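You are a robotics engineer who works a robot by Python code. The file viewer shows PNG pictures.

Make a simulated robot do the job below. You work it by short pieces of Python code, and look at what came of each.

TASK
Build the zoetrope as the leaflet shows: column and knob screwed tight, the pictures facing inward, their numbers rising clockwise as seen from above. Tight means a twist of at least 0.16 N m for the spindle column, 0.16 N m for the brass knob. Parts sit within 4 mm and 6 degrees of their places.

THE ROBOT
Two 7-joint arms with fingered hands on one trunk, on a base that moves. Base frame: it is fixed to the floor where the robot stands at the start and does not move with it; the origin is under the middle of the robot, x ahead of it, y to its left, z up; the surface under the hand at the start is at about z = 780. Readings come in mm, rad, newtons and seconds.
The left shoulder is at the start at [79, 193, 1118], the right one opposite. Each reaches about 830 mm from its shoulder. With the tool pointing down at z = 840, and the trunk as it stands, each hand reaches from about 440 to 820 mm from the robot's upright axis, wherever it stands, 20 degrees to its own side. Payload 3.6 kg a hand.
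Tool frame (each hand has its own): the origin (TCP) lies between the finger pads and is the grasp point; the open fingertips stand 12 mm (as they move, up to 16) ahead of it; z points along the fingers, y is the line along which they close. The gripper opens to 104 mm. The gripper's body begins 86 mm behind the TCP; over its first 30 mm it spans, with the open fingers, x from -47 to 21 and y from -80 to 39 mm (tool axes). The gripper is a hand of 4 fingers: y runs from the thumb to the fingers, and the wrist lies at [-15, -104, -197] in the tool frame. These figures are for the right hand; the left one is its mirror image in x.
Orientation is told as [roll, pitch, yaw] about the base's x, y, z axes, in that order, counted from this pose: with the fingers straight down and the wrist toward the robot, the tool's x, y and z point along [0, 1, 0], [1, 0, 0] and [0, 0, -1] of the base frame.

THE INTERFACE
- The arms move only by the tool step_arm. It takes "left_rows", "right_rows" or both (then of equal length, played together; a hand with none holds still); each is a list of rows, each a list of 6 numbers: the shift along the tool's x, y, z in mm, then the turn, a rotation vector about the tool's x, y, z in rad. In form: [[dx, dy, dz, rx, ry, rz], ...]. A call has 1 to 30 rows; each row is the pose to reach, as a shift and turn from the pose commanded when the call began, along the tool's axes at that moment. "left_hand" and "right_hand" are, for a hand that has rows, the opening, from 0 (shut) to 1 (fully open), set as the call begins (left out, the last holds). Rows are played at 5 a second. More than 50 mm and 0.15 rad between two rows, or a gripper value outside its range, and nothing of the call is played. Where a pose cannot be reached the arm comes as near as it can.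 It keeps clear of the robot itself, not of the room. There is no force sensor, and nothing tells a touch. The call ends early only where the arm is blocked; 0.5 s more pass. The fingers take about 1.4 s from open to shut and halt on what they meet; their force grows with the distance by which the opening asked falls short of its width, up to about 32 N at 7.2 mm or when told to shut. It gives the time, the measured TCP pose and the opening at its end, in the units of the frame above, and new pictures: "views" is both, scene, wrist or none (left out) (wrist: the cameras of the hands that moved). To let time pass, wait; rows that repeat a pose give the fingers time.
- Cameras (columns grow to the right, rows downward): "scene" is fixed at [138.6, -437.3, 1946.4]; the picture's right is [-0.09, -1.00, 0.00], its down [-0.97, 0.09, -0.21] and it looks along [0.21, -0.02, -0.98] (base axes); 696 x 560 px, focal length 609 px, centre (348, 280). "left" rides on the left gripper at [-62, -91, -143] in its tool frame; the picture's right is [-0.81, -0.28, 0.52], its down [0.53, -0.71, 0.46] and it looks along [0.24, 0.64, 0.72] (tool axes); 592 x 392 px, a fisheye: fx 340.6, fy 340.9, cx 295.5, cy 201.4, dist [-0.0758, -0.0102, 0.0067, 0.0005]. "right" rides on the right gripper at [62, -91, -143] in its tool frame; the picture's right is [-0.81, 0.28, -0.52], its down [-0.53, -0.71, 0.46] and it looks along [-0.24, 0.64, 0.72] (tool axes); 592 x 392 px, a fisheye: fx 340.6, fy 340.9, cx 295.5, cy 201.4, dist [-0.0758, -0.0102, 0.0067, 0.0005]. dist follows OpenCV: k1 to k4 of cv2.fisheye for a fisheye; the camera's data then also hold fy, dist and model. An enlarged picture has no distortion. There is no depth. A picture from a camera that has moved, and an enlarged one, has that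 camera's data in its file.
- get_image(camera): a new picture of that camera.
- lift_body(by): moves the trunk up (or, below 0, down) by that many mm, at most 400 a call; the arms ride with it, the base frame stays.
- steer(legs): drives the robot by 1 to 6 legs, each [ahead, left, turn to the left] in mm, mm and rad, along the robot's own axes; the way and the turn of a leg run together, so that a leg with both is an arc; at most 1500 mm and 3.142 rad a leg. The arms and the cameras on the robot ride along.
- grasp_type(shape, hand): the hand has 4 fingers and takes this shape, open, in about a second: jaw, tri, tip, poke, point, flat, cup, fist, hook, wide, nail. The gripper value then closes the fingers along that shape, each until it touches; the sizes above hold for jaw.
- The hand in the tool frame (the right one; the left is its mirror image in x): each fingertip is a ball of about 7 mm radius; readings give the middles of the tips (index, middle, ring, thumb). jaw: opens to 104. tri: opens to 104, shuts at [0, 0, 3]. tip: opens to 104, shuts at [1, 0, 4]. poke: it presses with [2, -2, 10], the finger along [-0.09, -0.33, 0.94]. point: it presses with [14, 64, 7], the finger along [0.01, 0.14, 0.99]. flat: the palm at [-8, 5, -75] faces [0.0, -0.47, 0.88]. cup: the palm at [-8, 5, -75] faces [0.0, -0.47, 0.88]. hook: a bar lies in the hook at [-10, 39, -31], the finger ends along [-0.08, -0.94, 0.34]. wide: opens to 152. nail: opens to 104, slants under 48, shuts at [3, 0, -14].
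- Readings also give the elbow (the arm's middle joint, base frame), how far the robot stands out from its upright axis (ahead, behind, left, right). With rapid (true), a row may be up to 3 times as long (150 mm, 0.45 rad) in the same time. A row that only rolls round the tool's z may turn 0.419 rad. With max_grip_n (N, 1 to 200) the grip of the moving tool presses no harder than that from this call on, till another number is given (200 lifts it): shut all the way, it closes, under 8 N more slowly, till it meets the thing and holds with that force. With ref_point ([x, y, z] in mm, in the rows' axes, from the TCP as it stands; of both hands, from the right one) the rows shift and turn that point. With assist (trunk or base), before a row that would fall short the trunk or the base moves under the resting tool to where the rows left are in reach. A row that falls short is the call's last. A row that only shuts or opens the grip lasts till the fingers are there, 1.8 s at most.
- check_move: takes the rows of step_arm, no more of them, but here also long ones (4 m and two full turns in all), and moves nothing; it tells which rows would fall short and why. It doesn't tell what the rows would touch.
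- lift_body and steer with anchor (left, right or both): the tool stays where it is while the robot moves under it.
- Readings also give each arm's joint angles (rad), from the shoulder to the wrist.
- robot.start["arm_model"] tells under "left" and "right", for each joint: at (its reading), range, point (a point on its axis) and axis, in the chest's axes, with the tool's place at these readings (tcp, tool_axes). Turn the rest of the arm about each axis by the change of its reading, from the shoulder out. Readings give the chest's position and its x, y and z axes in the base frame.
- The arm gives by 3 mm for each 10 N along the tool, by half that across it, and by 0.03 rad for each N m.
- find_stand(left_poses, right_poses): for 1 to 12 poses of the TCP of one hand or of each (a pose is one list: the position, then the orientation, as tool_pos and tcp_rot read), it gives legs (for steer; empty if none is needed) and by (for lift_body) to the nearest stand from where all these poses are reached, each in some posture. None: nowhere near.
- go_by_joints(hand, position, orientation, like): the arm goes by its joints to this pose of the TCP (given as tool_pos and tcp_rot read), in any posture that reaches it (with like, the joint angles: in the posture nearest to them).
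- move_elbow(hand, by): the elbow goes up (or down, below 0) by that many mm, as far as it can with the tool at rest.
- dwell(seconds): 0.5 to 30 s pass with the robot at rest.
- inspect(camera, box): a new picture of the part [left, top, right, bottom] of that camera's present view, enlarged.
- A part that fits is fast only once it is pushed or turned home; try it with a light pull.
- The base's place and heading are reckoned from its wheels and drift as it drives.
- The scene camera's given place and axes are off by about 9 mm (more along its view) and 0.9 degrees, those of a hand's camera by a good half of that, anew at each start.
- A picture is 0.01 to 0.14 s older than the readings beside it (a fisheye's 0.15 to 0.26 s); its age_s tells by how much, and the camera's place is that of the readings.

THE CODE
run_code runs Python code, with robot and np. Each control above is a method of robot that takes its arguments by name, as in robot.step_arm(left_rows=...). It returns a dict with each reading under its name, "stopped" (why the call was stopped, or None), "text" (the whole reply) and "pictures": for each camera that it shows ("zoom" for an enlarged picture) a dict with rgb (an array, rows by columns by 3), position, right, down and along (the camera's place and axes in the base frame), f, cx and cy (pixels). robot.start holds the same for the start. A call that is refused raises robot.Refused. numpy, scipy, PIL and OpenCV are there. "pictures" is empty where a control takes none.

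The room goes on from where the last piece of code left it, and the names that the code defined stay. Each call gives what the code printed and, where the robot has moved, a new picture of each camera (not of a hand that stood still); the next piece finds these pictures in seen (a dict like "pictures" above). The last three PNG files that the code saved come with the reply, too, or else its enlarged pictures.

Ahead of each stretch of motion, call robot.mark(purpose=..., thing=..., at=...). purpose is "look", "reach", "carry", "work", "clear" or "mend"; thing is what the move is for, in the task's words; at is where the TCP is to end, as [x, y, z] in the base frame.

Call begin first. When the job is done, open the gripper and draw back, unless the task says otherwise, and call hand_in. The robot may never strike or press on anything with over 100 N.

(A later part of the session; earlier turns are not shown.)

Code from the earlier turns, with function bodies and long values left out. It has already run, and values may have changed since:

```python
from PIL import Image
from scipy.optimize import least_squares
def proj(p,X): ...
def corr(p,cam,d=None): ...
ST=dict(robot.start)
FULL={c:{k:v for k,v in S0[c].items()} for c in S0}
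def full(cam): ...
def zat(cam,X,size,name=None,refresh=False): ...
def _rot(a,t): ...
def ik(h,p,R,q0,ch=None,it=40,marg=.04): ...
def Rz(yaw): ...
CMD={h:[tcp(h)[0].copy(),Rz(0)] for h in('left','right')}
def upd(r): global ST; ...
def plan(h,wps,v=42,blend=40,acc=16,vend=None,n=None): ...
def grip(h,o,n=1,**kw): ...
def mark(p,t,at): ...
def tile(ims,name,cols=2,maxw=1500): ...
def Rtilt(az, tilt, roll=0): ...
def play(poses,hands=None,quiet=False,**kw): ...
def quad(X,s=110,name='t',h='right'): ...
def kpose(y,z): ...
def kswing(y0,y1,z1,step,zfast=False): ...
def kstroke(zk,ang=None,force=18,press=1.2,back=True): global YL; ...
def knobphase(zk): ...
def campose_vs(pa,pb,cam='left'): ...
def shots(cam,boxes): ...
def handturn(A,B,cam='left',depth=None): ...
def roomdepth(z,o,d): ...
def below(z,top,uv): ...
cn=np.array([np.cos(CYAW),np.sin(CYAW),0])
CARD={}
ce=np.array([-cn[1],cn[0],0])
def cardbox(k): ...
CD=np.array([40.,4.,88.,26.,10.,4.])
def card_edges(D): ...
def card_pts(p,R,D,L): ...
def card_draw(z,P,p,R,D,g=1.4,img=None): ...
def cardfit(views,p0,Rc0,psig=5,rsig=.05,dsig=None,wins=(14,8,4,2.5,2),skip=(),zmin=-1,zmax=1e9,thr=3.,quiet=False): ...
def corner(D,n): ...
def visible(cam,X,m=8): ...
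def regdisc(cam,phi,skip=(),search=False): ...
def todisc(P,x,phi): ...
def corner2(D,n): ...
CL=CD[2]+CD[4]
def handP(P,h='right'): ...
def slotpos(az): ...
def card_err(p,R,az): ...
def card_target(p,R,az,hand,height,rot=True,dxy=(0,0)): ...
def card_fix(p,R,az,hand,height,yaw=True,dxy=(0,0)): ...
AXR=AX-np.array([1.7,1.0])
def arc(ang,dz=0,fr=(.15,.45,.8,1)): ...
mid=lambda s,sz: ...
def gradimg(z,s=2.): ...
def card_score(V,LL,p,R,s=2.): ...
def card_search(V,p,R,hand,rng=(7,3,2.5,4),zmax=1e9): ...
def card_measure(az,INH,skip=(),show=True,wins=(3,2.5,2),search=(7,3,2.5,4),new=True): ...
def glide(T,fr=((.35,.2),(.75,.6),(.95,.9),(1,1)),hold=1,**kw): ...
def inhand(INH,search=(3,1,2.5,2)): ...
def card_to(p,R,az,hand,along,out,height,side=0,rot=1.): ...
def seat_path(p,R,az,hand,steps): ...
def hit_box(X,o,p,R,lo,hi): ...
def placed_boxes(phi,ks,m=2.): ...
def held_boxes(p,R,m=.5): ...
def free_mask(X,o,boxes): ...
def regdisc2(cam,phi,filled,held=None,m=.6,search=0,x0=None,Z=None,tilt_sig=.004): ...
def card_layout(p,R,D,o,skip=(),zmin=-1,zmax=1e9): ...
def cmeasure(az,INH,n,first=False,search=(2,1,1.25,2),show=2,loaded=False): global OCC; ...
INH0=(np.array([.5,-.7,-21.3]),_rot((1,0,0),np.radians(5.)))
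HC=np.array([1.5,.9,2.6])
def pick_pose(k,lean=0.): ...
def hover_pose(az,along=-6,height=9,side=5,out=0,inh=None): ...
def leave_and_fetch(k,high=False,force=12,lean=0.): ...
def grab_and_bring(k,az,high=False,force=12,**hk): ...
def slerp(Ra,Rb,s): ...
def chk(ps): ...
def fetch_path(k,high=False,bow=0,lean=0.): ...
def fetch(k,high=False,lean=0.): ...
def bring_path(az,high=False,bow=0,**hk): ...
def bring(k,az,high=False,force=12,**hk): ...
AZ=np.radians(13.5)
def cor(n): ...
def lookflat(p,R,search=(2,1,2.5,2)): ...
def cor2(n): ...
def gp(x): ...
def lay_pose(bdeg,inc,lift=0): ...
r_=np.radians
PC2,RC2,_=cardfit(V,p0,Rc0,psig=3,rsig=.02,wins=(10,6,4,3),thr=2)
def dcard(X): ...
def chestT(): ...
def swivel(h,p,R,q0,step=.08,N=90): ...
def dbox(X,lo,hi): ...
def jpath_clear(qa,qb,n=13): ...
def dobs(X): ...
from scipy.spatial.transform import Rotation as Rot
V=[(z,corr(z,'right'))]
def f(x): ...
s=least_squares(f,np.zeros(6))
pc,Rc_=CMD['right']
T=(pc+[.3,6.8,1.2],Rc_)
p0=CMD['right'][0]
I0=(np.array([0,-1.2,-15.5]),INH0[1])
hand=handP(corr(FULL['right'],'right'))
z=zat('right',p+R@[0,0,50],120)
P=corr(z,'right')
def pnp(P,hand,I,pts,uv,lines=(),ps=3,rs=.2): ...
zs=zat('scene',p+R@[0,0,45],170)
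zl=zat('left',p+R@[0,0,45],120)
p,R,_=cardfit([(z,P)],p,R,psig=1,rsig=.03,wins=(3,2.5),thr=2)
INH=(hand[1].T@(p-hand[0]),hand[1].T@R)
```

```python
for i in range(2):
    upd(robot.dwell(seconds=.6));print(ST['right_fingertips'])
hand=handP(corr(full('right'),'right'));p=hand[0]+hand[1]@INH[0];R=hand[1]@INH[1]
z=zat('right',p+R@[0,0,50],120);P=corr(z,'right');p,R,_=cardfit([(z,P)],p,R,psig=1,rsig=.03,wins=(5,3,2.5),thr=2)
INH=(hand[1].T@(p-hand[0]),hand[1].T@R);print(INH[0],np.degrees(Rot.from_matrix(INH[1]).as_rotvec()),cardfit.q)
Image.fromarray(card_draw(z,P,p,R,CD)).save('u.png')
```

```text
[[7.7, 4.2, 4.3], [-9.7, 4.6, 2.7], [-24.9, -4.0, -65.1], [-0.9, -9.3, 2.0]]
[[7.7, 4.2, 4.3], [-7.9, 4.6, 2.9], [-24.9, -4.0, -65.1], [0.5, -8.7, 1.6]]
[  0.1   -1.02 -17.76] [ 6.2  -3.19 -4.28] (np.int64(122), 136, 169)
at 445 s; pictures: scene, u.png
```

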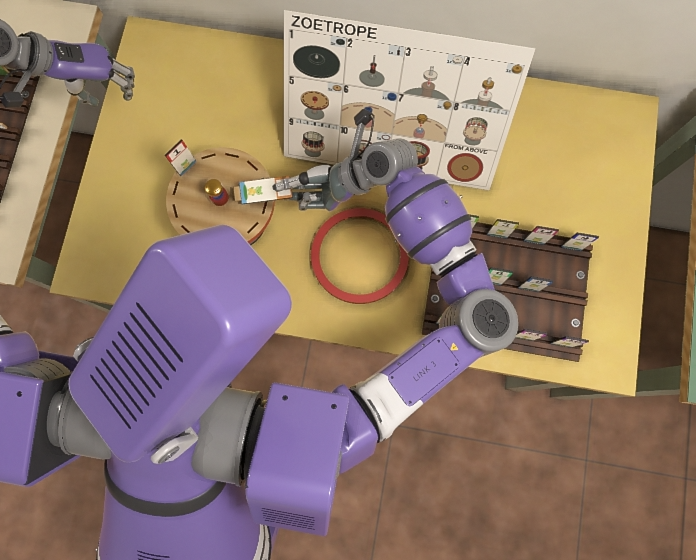

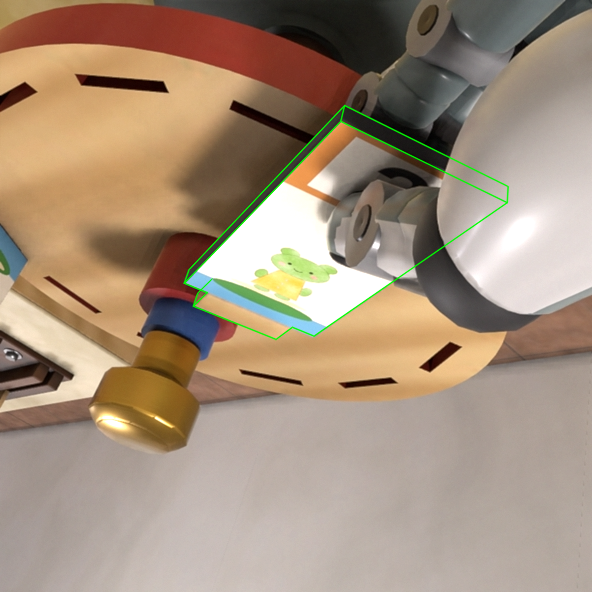

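```python
Ib=(INH[0],Rot.from_rotvec(np.radians([5.5,-3,-3])).as_matrix())
def bytab(tab,Rc,I):
    Rh=Rc@I[1].T;return np.array(tab,float)-Rc@[0,0,CL]-Rh@I[0]-HC,Rh
ph,Rh=hover_pose(AZ,along=-3,height=8,side=5,inh=Ib)
wps=[bytab((548,-268,940),Rtilt(r_(-78),r_(-48)),Ib),bytab((592,-262,930),Rtilt(r_(-35),r_(-6)),Ib),bytab(slotpos(AZ)+Rz(AZ)@[-22,0,0]+[0,0,17],Rz(AZ-r_(6))@_rot((0,1,0),r_(4)),Ib),(ph,Rh)]
ps=plan('right',wps,v=38,acc=9,blend=[60,60,14],vend=3);ps+=[ps[-1]];print(len(ps),chk(ps))
q=np.array(ST['right_joint angles'])
for p,R in ps[::2]:
    q,ok,PJ=ik('right',p,R,q);top=p+HC+R@Ib[0];Rc=R@Ib[1];cs=[top+Rc@[sx*19.7,0,zz] for sx in(-1,1) for zz in(0,45,CL)]
    d={k:round(min(dobs(X)[k] for X in cs)) for k in('disc','knob','card1','leaf')}
    print(np.round(p),'tab',np.round(top+Rc@[0,0,CL]),d,ok,np.round(PJ[3]),q[5].round(2))
```

```text
27 every row is in reach
[ 538. -320.  922.] tab [ 533. -236.  927.] {'disc': 24, 'knob': 14, 'card1': 72, 'leaf': 154} True [ 260. -619. 1032.] -1.28
[ 542. -322.  934.] tab [ 535. -239.  928.] {'disc': 25, 'knob': 16, 'card1': 73, 'leaf': 157} True [ 273. -615. 1051.] -1.35
[ 549. -325.  956.] tab [ 540. -247.  931.] {'disc': 29, 'knob': 25, 'card1': 79, 'leaf': 163} True [ 297. -603. 1085.] -1.49
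[ 556. -328.  978.] tab [ 545. -259.  936.] {'disc': 34, 'knob': 37, 'card1': 89, 'leaf': 169} True [ 322. -581. 1121.] -1.65
[ 565. -323.  992.] tab [ 550. -265.  937.] {'disc': 34, 'knob': 43, 'card1': 92, 'leaf': 169} True [ 341. -556. 1146.] -1.74
[ 574. -310.  997.] tab [ 557. -264.  933.] {'disc': 29, 'knob': 43, 'card1': 87, 'leaf': 165} True [ 354. -535. 1162.] -1.76
[ 583. -295. 1001.] tab [ 567. -263.  930.] {'disc': 26, 'knob': 45, 'card1': 83, 'leaf': 159} True [ 363. -515. 1175.] -1.75
[ 592. -281. 1006.] tab [ 579. -262.  929.] {'disc': 26, 'knob': 51, 'card1': 80, 'leaf': 153} True [ 370. -497. 1186.] -1.74
[ 601. -266. 1008.] tab [ 593. -257.  928.] {'disc': 26, 'knob': 56, 'card1': 73, 'leaf': 148} True [ 373. -488. 1192.] -1.68
[ 610. -248. 1004.] tab [ 604. -243.  924.] {'disc': 22, 'knob': 57, 'card1': 56, 'leaf': 140} True [ 371. -497. 1185.] -1.53
[ 618. -231.  999.] tab [ 614. -226.  919.] {'disc': 16, 'knob': 61, 'card1': 38, 'leaf': 136} True [ 368. -508. 1174.] -1.36
[ 625. -215.  995.] tab [ 623. -209.  915.] {'disc': 11, 'knob': 68, 'card1': 22, 'leaf': 137} True [ 367. -514. 1162.] -1.2
[ 622. -199.  987.] tab [ 620. -192.  907.] {'disc': 3, 'knob': 67, 'card1': 5, 'leaf': 147} True [ 369. -513. 1154.] -1.13
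[ 622. -197.  986.] tab [ 619. -191.  906.] {'disc': 2, 'knob': 67, 'card1': 4, 'leaf': 148} True [ 369. -513. 1153.] -1.12
at 445 s; pictures: scene
```

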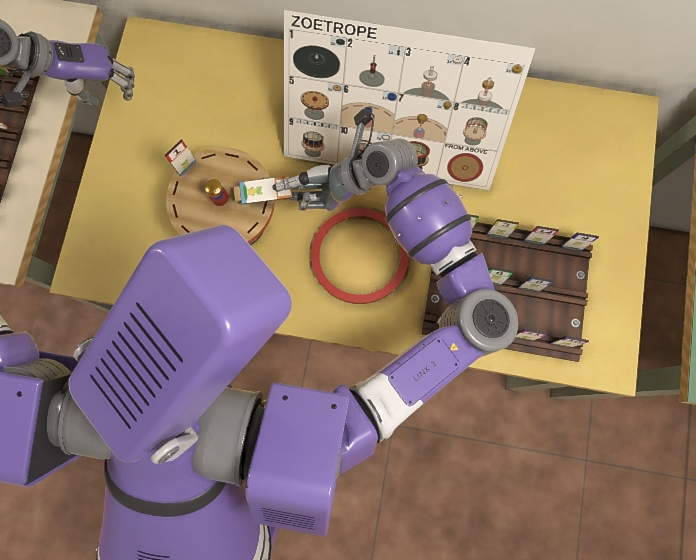

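```python
mark('carry','card 2',ph);play({'right':ps});print(ST['right_fingertips'],ST['right_elbow'])
M=cmeasure(AZ,Ib,1,first=True,search=(5,3,2.5,4),show=True);print(M['e'],M['rv'],M['q'],np.degrees(M['az']))
```

```text
right t 450.0 pos [ 621.1 -196.8  985.6] rpy [ 8.2 -5.4  9.8] meas-cmd [-0.9   0.43 -0.38] mrad [ 1.3 -4.5 -1.5] w 0.1
[[7.5, 3.7, 4.0], [-9.0, 4.8, 3.1], [-24.9, -4.0, -65.1], [-0.3, -8.2, 3.3]] [371.0, -514.7, 1154.3]
 disc {'left': ([535.2, -205.8, 897.8], [0.08, 0.08, 13.66], (75, 75)), 'right': ([535.0, -204.5, 896.5], [0.23, 0.06, 13.98], (75, 75))}
tab miss: along -8.81  outward 0.87  height 8.16 | lean -0.88 side 3.46 turn 0.65 az 13.82 (np.int64(318), 349, 682)
 in hand [  0.02  -1.35 -16.43] [ 4.51 -4.11 -2.49] hand-cmd [ 1.73 -1.99  4.29]
[-8.81  0.87  8.16] [-0.88  3.46  0.65] (np.int64(318), 349, 682) 13.821264808671936
at 450 s; pictures: scene, right, t.png
```

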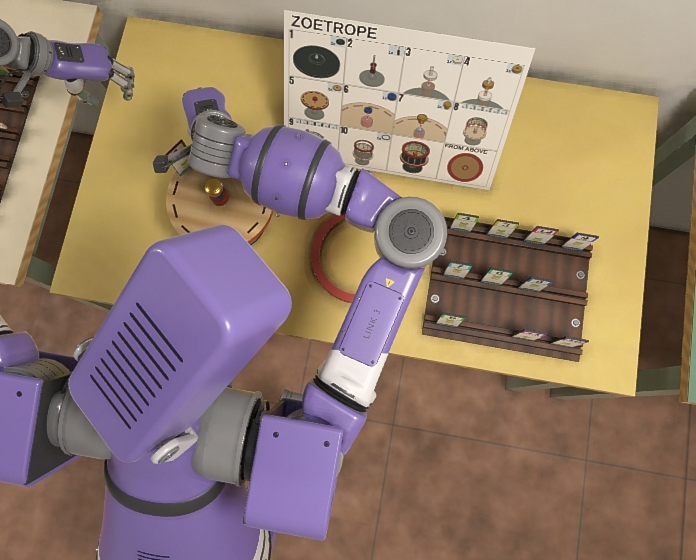

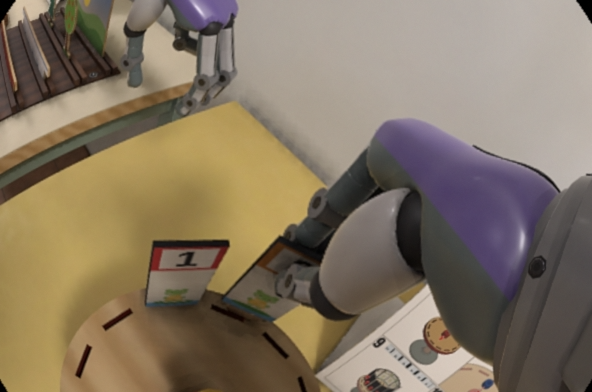

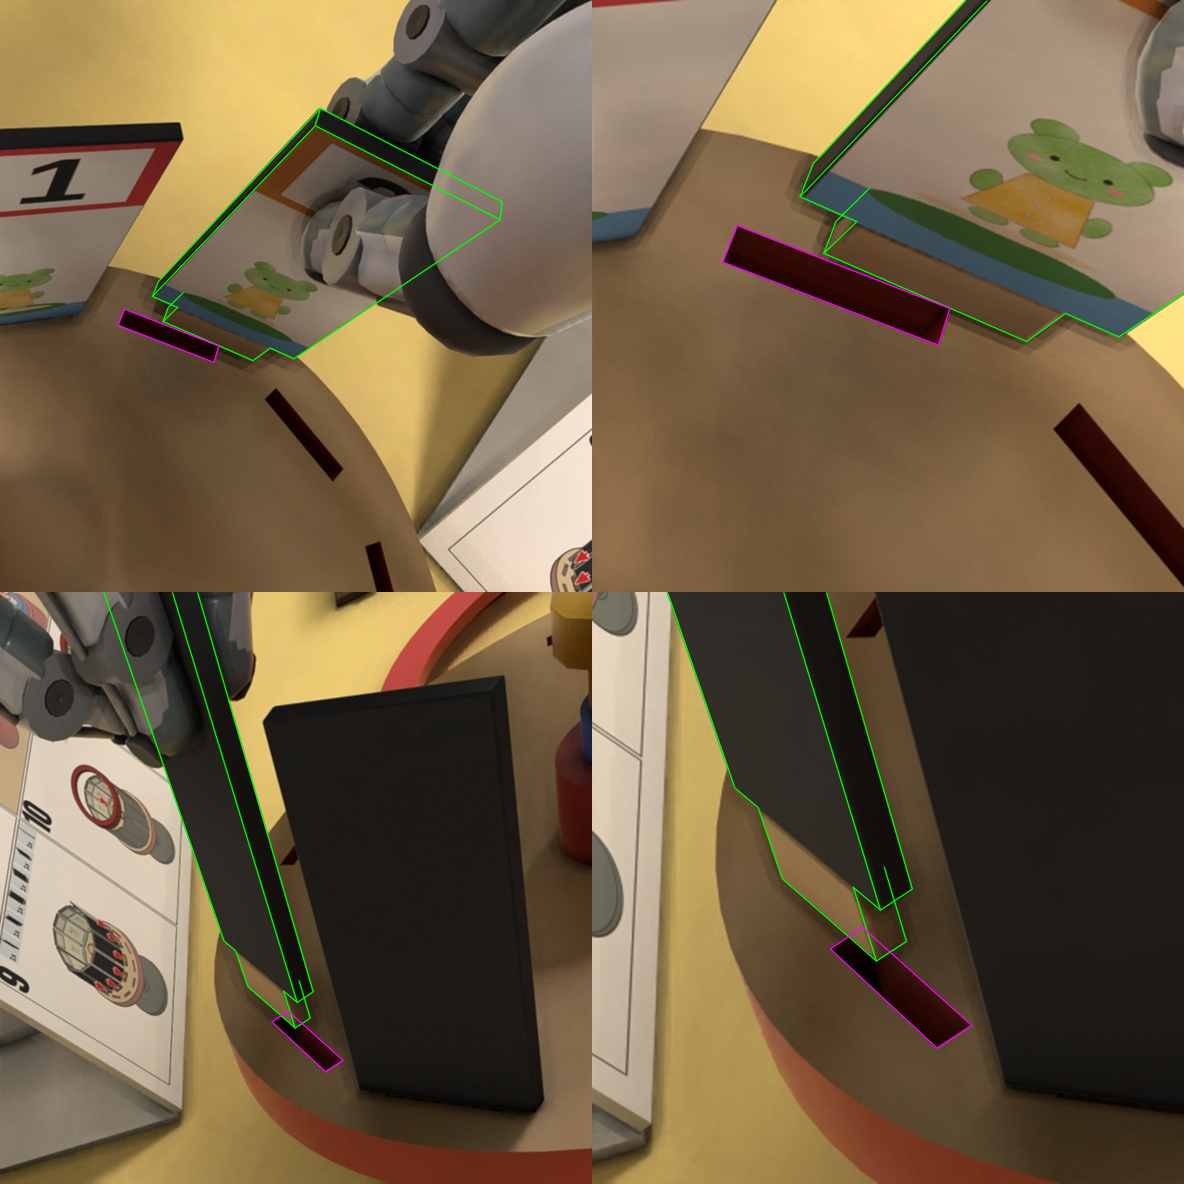

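```python
AZ=M['az'];T=card_to(M['p'],M['R'],AZ,M['hand'],1,0,2.4,side=5)
mark('work','card 2',T[0]);glide(T)
M=cmeasure(AZ,M['inh'],1,show=2);print(M['q'])
```

```text
right t 451.1 pos [ 620.4 -190.9  981.2] rpy [ 9.5 -4.4 10.2] meas-cmd [-0.22 -1.13  1.15] mrad [-2.9 -3.7 -4.7] w 0.1
 disc {'left': ([535.0, -206.1, 897.5], [0.09, 0.13, 13.6], (60, 60)), 'right': ([534.6, -207.1, 898.0], [-0.04, 0.04, 13.63], (70, 70))}
tab miss: along 2.86  outward 0.60  height 1.57 | lean -0.15 side 5.00 turn -0.32 az 13.61 (np.int64(289), 333, 610)
 in hand [ -0.04  -1.35 -16.43] [ 4.43 -4.09 -2.56] hand-cmd [ 1.7  -0.35  3.48]
(np.int64(289), 333, 610)
at 451 s; pictures: scene, right, t.png
```

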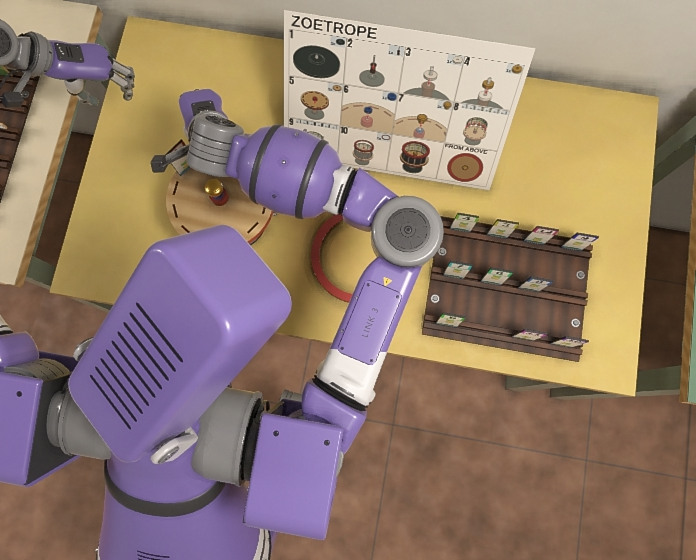

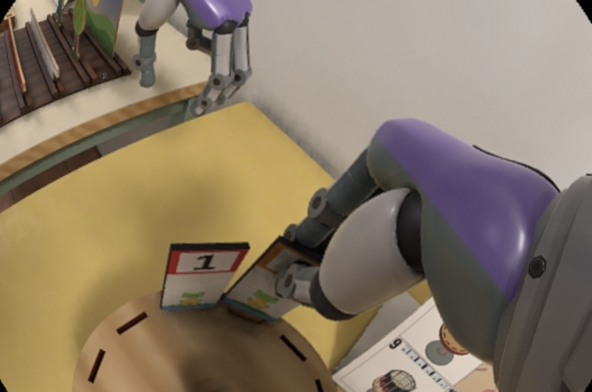

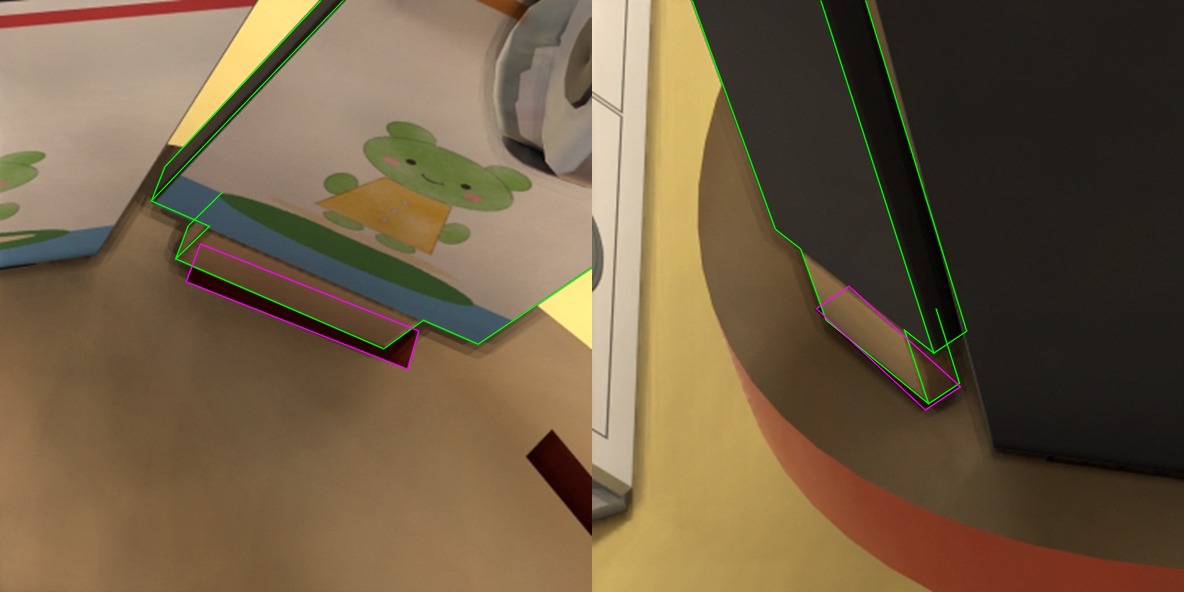

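```python
AZ=M['az'];T=card_to(M['p'],M['R'],AZ,M['hand'],1.0,-.1,.3,side=5)
glide(T,fr=((.7,0),(1,.3),(1,1)),hold=1)
M=cmeasure(AZ,M['inh'],1,show=2,search=None);print(M['q'])
```

```text
right t 452.3 pos [ 620.6 -192.1  979.9] rpy [ 9.6 -4.  10.2] meas-cmd [ 0.03 -0.4   1.13] mrad [-1.3 -0.2  0.9] w 0.1
 disc {'left': ([535.2, -205.8, 898.0], [0.09, 0.14, 13.39], (67, 67)), 'right': ([535.6, -204.8, 897.7], [0.11, 0.0, 13.38], (61, 63))}
tab miss: along 2.05  outward -0.55  height 0.86 | lean 0.81 side 5.74 turn 0.54 az 13.38 (np.int64(233), 266, 608)
 in hand [ -0.38  -0.87 -16.84] [ 4.83 -3.54 -1.4 ] hand-cmd [ 2.06 -0.37  3.51]
(np.int64(233), 266, 608)
at 452 s; pictures: scene, t.png
```

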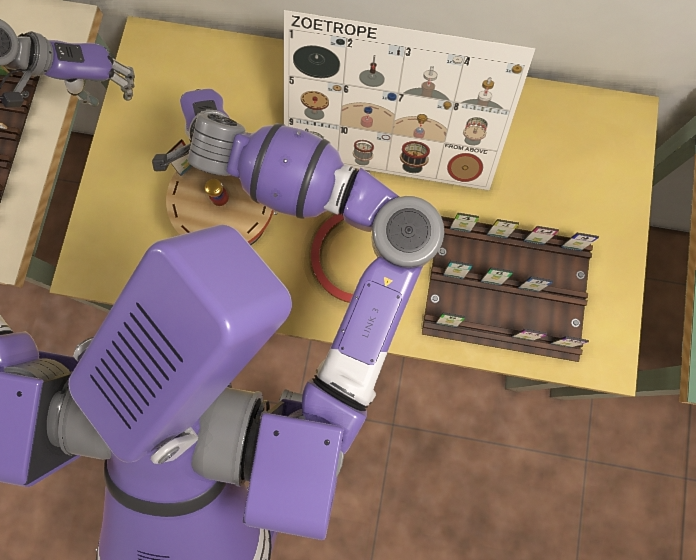

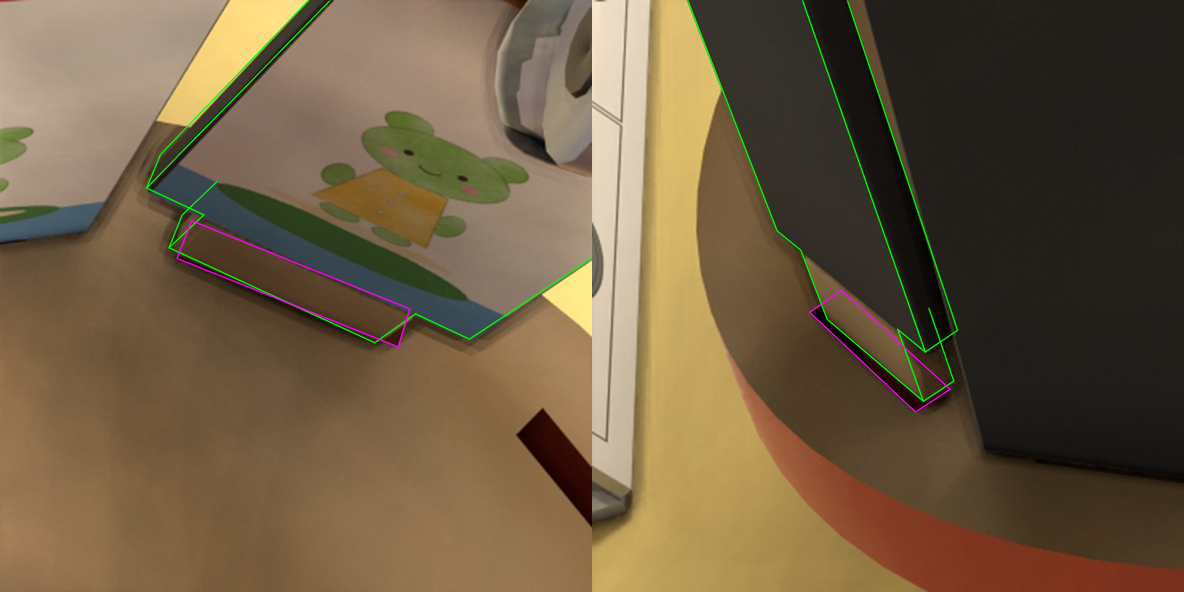

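```python
AZ=M['az'];pc,Rc_=CMD['right'];T=(pc+Rz(AZ)@[-.5,.75,0]+[0,0,-.3],Rc_)
glide(T,fr=((.6,0),(1,.5),(1,1)),hold=1)
M=cmeasure(AZ,M['inh'],1,show=2,search=None);print(M['q'])
```

```text
right t 453.6 pos [ 622.5 -191.9  979.4] rpy [ 9.6 -4.  10.2] meas-cmd [1.08 0.12 0.93] mrad [-1.3 -0.2  0.9] w 0.1
 disc {'left': ([535.1, -206.3, 897.8], [0.03, 0.23, 13.57], (60, 60)), 'right': ([534.9, -207.0, 898.9], [-0.08, 0.07, 13.51], (64, 64))}
tab miss: along 1.54  outward 0.76  height 0.66 | lean 0.78 side 5.35 turn 1.21 az 13.54 (np.int64(90), 115, 634)
 in hand [ -0.01  -0.73 -17.01] [ 4.82 -3.99 -0.93] hand-cmd [2.29 0.28 3.45]
(np.int64(90), 115, 634)
at 454 s; pictures: scene, t.png
```

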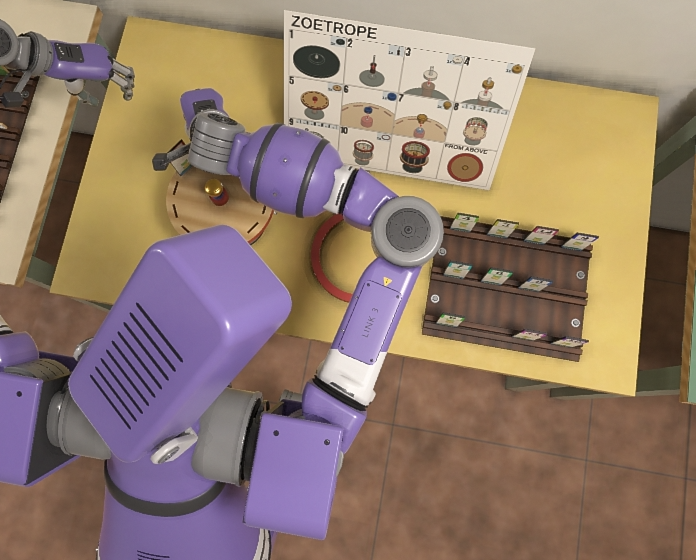

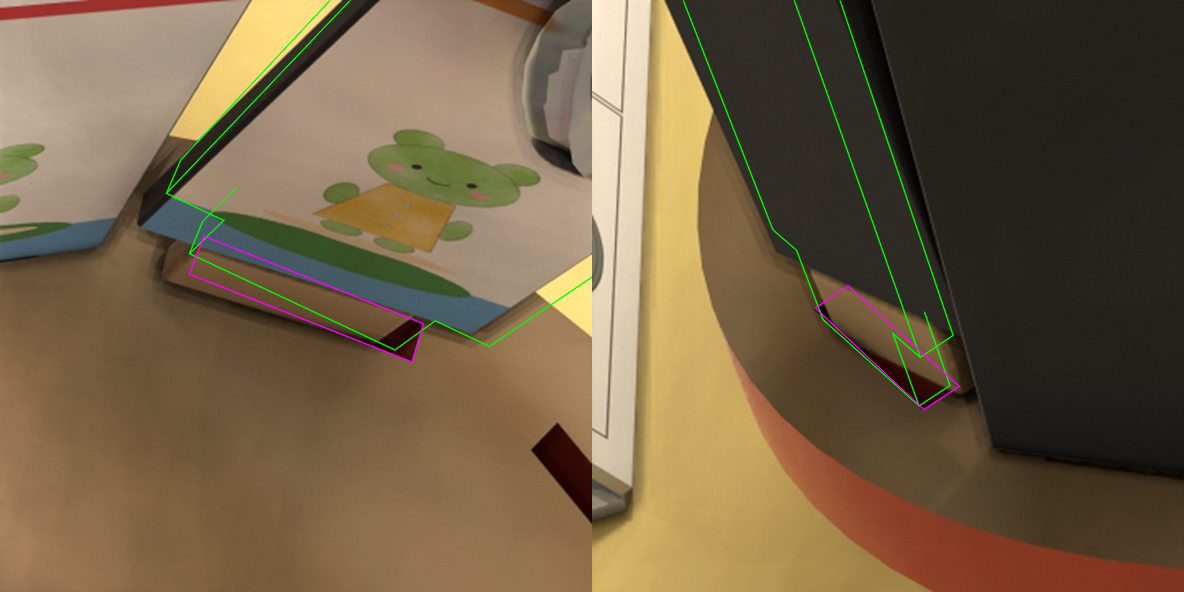

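```python
print(ST['right_fingertips'])
Ig=(M['inh'][0],Rot.from_rotvec(np.radians([6,-3,-11])).as_matrix())
M=cmeasure(AZ,Ig,1,first=True,show=True,search=(4,2,2.5,2));print(M['q'])
```

```text
[[11.0, 4.0, 4.6], [-9.4, 6.4, 3.7], [-24.9, -4.0, -65.1], [-1.3, -8.1, 1.2]]
 disc {'left': ([535.3, -206.0, 898.0], [0.11, 0.24, 13.61], (67, 67)), 'right': ([534.9, -207.0, 898.9], [-0.05, 0.04, 13.51], (64, 64))}
tab miss: along 4.13  outward -1.33  height 0.55 | lean 1.76 side 7.72 turn -7.24 az 13.56 (np.int64(218), 252, 532)
 in hand [ -1.39  -0.2  -16.59] [ 6.49 -1.32 -9.19] hand-cmd [2.32 0.35 3.43]
(np.int64(218), 252, 532)
at 454 s; pictures: t.png
```

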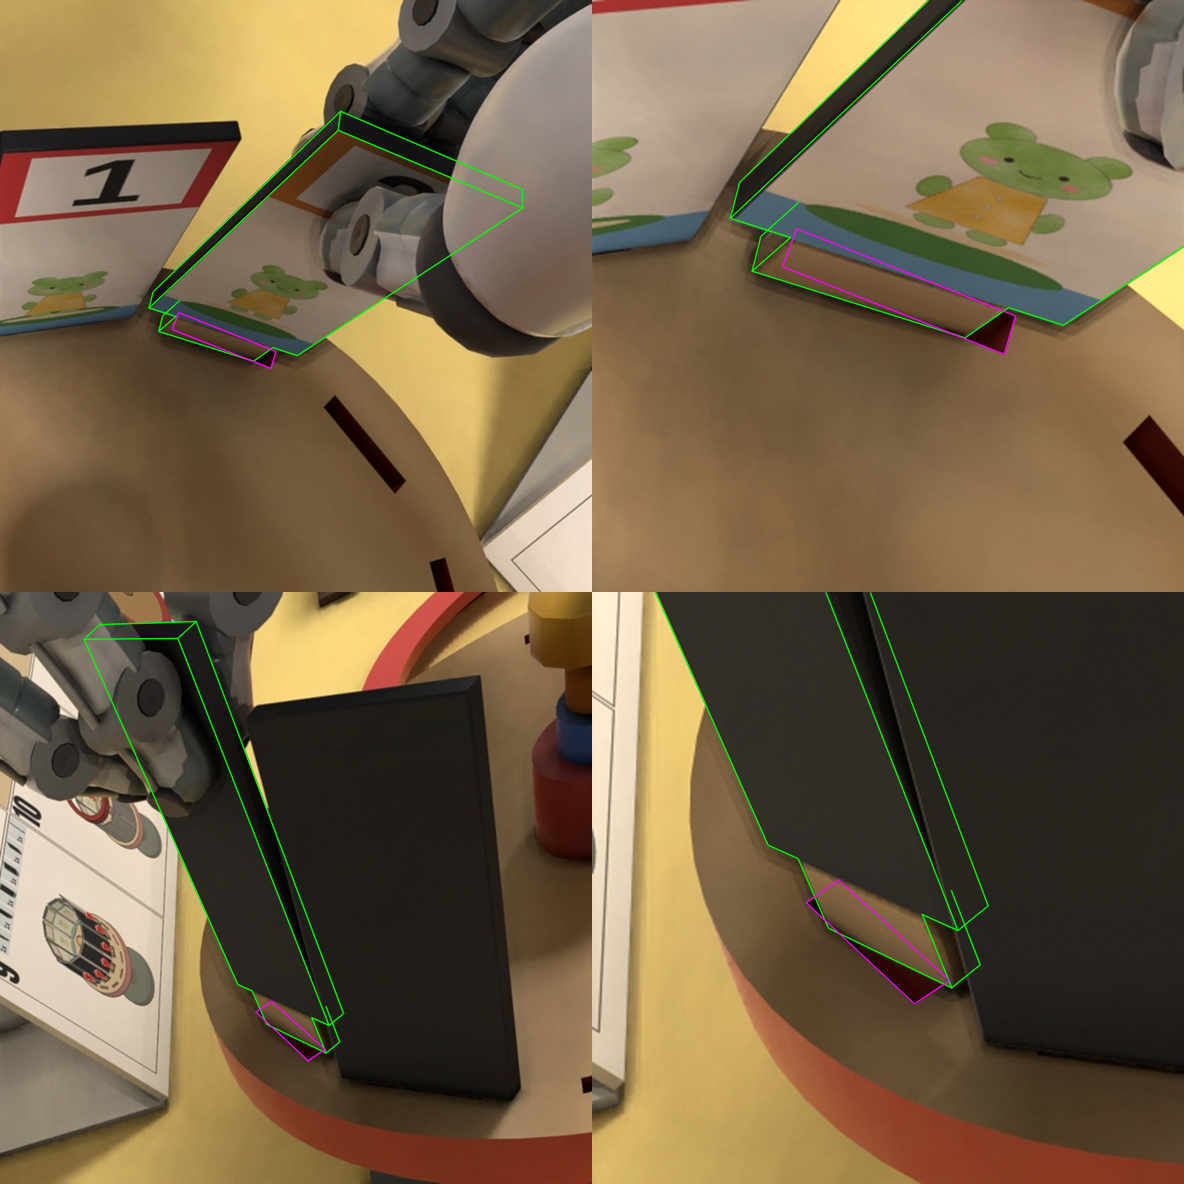

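```python
grip('right',0,n=4,max_grip_n=13,quiet=True);print(ST['right_fingertips'])
Ig=(np.array([-.5,-.8,-16.6]),Rot.from_rotvec(np.radians([5.5,-2.5,-5])).as_matrix())
M=cmeasure(AZ,Ig,1,first=True,show=2,search=(4,2,2.5,2));print(M['q'])
```

```text
[[10.1, 3.7, 4.4], [-8.8, 6.1, 3.5], [-24.9, -4.0, -65.1], [-1.3, -8.1, 1.2]]
 disc {'left': ([535.1, -206.1, 897.9], [0.11, 0.12, 13.58], (68, 68)), 'right': ([534.7, -206.9, 899.0], [-0.05, 0.01, 13.53], (64, 64))}
tab miss: along 3.49  outward -1.22  height 0.50 | lean 2.39 side 7.21 turn -2.89 az 13.56 (np.int64(247), 284, 570)
 in hand [ -1.09   0.21 -16.66] [ 6.74 -2.   -4.86] hand-cmd [2.61 0.27 3.31]
(np.int64(247), 284, 570)
at 455 s; pictures: scene, t.png
```

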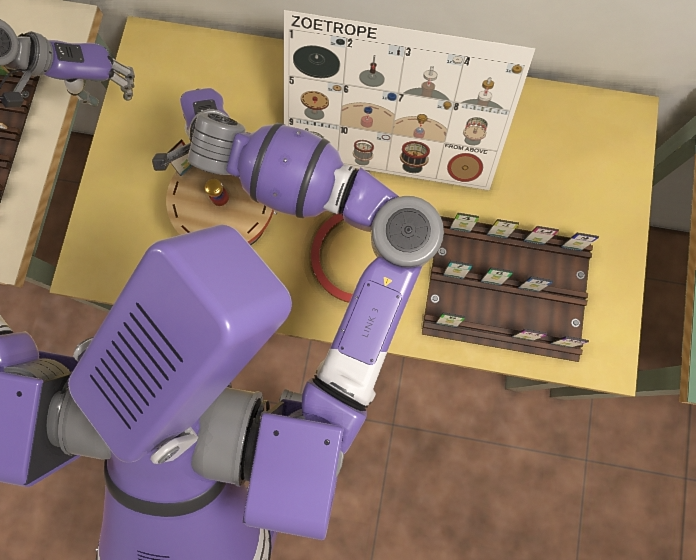

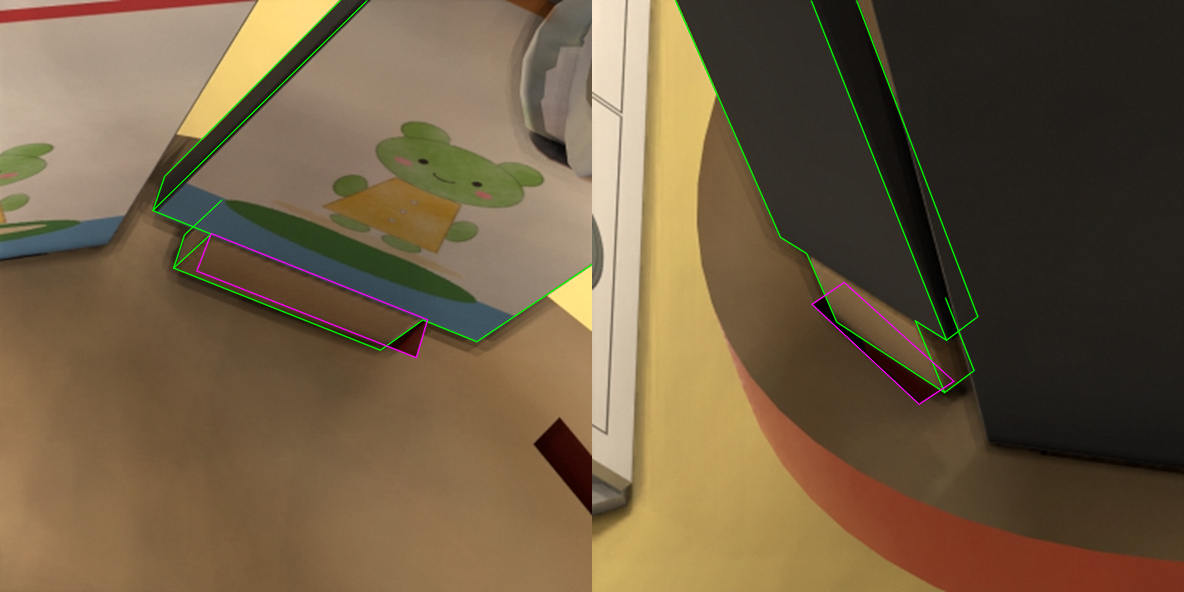

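```python
AZ=M['az'];T=card_to(M['p'],M['R'],AZ,M['hand'],1.2,0,2.2,side=6,rot=.6)
glide(T,fr=((.2,.8),(.7,1),(1,1)),hold=1)
Ig=(M['inh'][0],M['inh'][1])
M=cmeasure(AZ,Ig,1,show=2,search=(3,2,1.25,2));print(M['q'],ST['right_fingertips'])
```

```text
right t 455.5 pos [ 621.3 -192.7  980.9] rpy [ 9.3 -5.6  8.7] meas-cmd [0.53 0.88 0.53] mrad [ 4.9 -2.   5.1] w 0.1
 disc {'left': ([535.1, -206.1, 897.7], [0.13, 0.1, 13.6], (68, 68)), 'right': ([534.8, -207.2, 897.7], [-0.16, -0.02, 13.49], (66, 66))}
tab miss: along 1.18  outward -0.25  height 1.92 | lean 1.28 side 6.01 turn -1.88 az 13.55 (np.int64(298), 332, 638)
 in hand [ -0.9    0.64 -16.49] [ 7.31 -2.82 -5.22] hand-cmd [2.41 0.97 3.24]
(np.int64(298), 332, 638) [[9.4, 4.1, 5.8], [-8.2, 7.3, 3.9], [-24.9, -4.0, -65.1], [-1.4, -9.0, 2.2]]
at 456 s; pictures: scene, t.png
```

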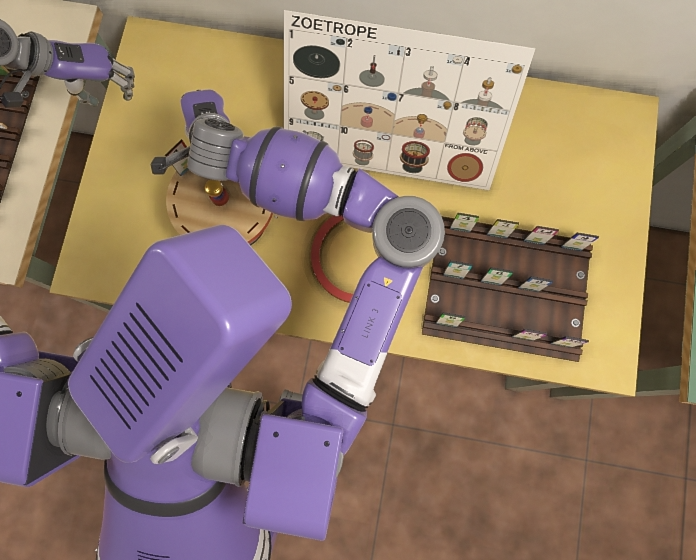

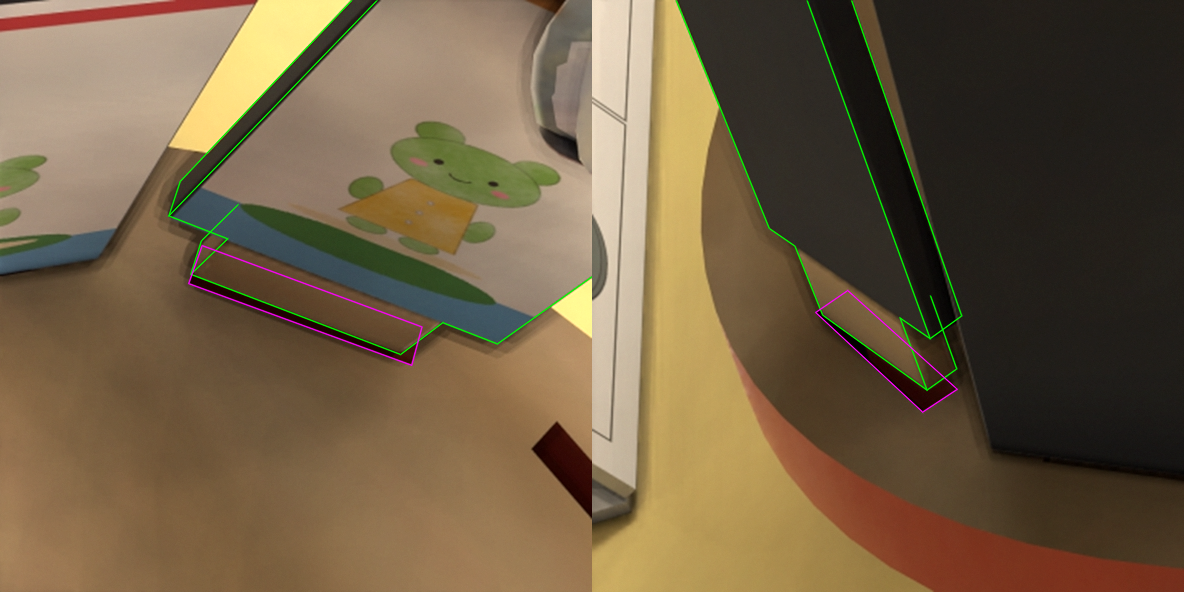

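```python
AZ=M['az'];pc,Rc_=CMD['right'];T=(pc+[0,0,-1.8],Rc_)
glide(T,fr=((1,.6),(1,1)),hold=0)
M=cmeasure(AZ,M['inh'],1,show=2,search=(2,1,1.25,2));print(M['q'],ST['right_fingertips'])
```

```text
right t 456.2 pos [ 620.6 -194.1  978.3] rpy [ 9.2 -5.4  8.2] meas-cmd [-0.17 -0.52 -0.27] mrad [ 3.6 -0.2 -3. ] w 0.1
 disc {'left': ([535.1, -206.1, 897.9], [0.16, 0.13, 13.58], (66, 66)), 'right': ([534.3, -207.6, 898.0], [-0.0, 0.01, 13.54], (60, 60))}
tab miss: along 0.53  outward -0.19  height 0.52 | lean 1.09 side 6.08 turn -1.49 az 13.56 (np.int64(281), 312, 608)
 in hand [ -0.83   0.29 -16.57] [ 7.05 -2.59 -5.44] hand-cmd [2.67 0.11 3.57]
(np.int64(281), 312, 608) [[9.4, 4.1, 5.8], [-8.2, 7.3, 3.9], [-24.9, -4.0, -65.1], [-1.4, -9.0, 2.2]]
at 456 s; pictures: scene, t.png
```

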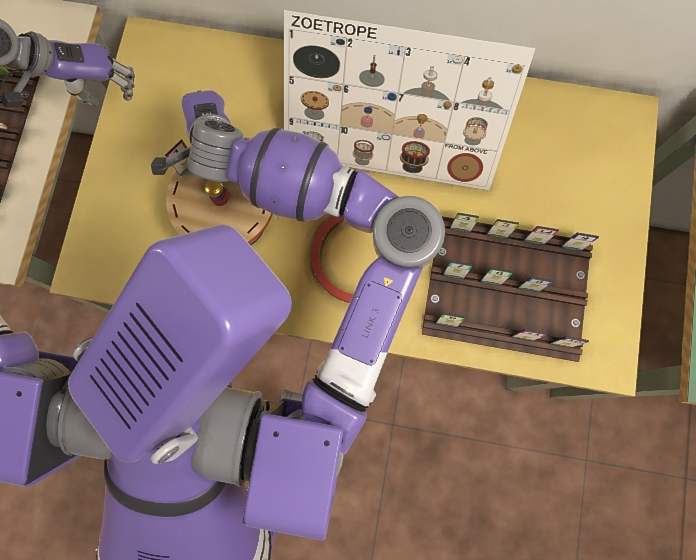

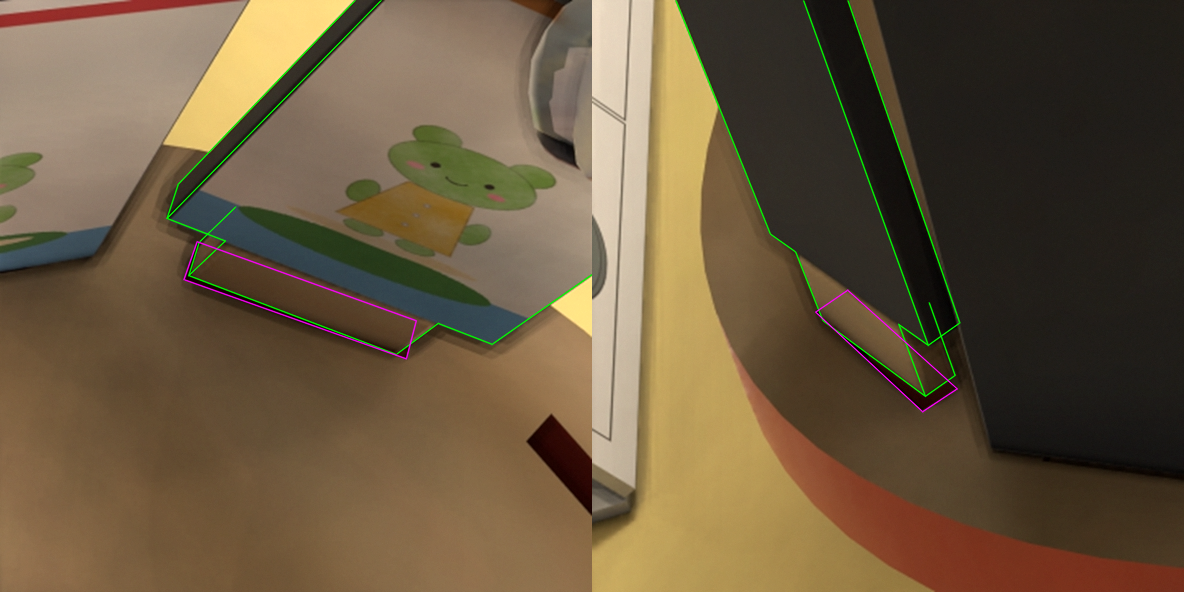

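```python
AZ=M['az']
def seatp(M,steps,out=0): return [card_to(M['p'],M['R'],M['az'],M['hand'],al,out,h_,side=s) for al,h_,s in steps]
ps=seatp(M,[(.3,.3,6),(-.1,-.4,5.9),(-.5,-1.6,5.4),(-.5,-3.6,4.3),(-.5,-3.6,4.3)],out=-.05)
play({'right':ps})
M=cmeasure(AZ,M['inh'],1,show=2,search=(3,2,1.25,4),loaded=True);print(M['q'],ST['right_fingertips'])
```

```text
right t 457.6 pos [ 620.4 -194.1  973.5] rpy [ 7.4 -6.9  7.1] meas-cmd [ 1.46 -1.62 -1.19] mrad [ 2.4 -4.4  1.6] w 0.1
 disc {'left': ([534.8, -206.5, 897.7], [0.05, 0.14, 13.02], (63, 63)), 'right': ([536.1, -207.8, 898.0], [-0.17, -0.01, 13.06], (68, 68))}
tab miss: along 0.21  outward 0.32  height -4.88 | lean -0.34 side 4.46 turn 0.81 az 13.04 (np.int64(202), 235, 510)
 in hand [ -1.05   0.18 -16.43] [ 6.77 -2.52 -3.79] hand-cmd [ 2.49 -0.06  2.44]
(np.int64(202), 235, 510) [[9.4, 4.1, 5.8], [-9.9, 7.0, 3.4], [-24.9, -4.0, -65.1], [-0.5, -8.8, 1.4]]
at 458 s; pictures: scene, right, t.png
```

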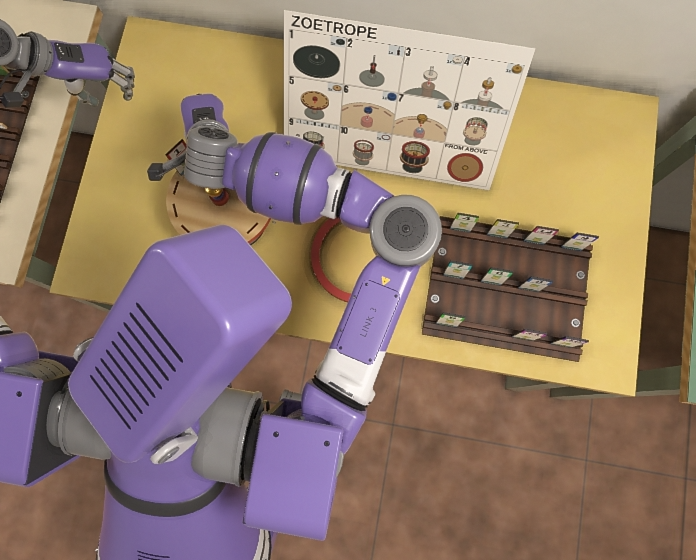

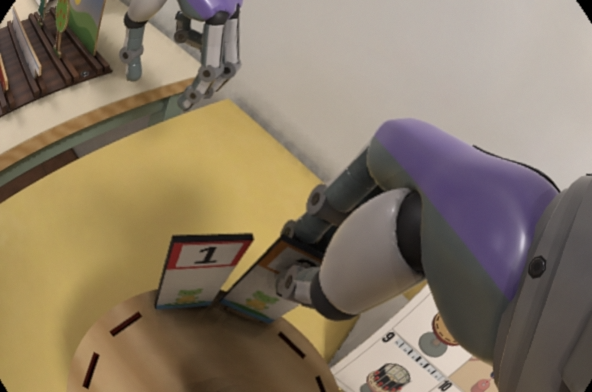

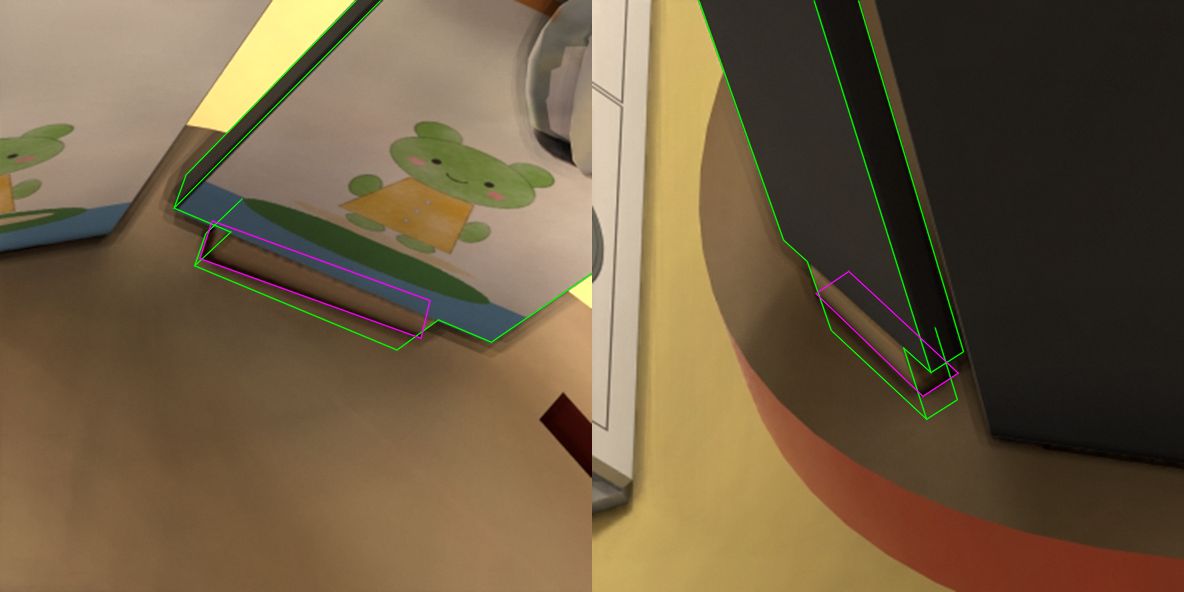

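```python
ps=seatp(M,[(0,-6,2.8),(0,-8,1.2),(0,-10,.2),(0,-11.8,0),(0,-11.8,0)],out=.1)
play({'right':ps})
M=cmeasure(M['az'],M['inh'],1,show=2,search=(2,2,1.25,2),loaded=True);print(M['q'],ST['right_fingertips'])
print(AXR,cn,ce,CARD)
```

```text
right t 458.9 pos [ 619.6 -185.7  968.9] rpy [ 2.8 -6.5  8.4] meas-cmd [1.8  0.51 1.02] mrad [-0.9  2.6 -0. ] w 0.1
 disc {'left': ([535.3, -205.9, 898.2], [-0.23, 0.56, 13.19], (67, 67)), 'right': ([534.7, -207.4, 898.0], [-0.39, 0.4, 13.24], (60, 60))}
tab miss: along 0.28  outward -0.37  height -10.50 | lean -0.39 side -0.10 turn 0.31 az 13.22 (np.int64(151), 184, 400)
 in hand [ -0.99   0.01 -16.43] [ 6.46 -2.66 -3.83] hand-cmd [1.41 0.35 3.76]
(np.int64(151), 184, 400) [[9.4, 4.1, 5.8], [-10.1, 6.0, 3.1], [-24.9, -4.0, -65.1], [-0.5, -8.8, 1.4]]
[ 535.  -208.4] [ 0.97 -0.23  0.  ] [0.23 0.97 0.  ] {1: array([ 333.51, -843.29,  886.  ]), 9: array([ 425.89, -866.  ,  886.  ]), 12: array([ 443.3 , -795.98,  886.  ]), 8: array([ 350.38, -773.17,  886.  ]), 4: array([ 477.26, -655.54,  886.  ]), 3: array([ 460.06, -725.46,  886.  ]), 7: array([ 384.69, -632.89,  886.  ]), 6: array([ 367.72, -702.91,  886.  ]), 5: array([ 296.36, -611.51,  886.  ]), 2: array([ 275.33, -680.5 ,  886.  ]), 11: array([ 258.25, -750.49,  886.  ]), 10: array([ 241.45, -820.78,  886.  ])}
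at 459 s; pictures: scene, right, t.png
```

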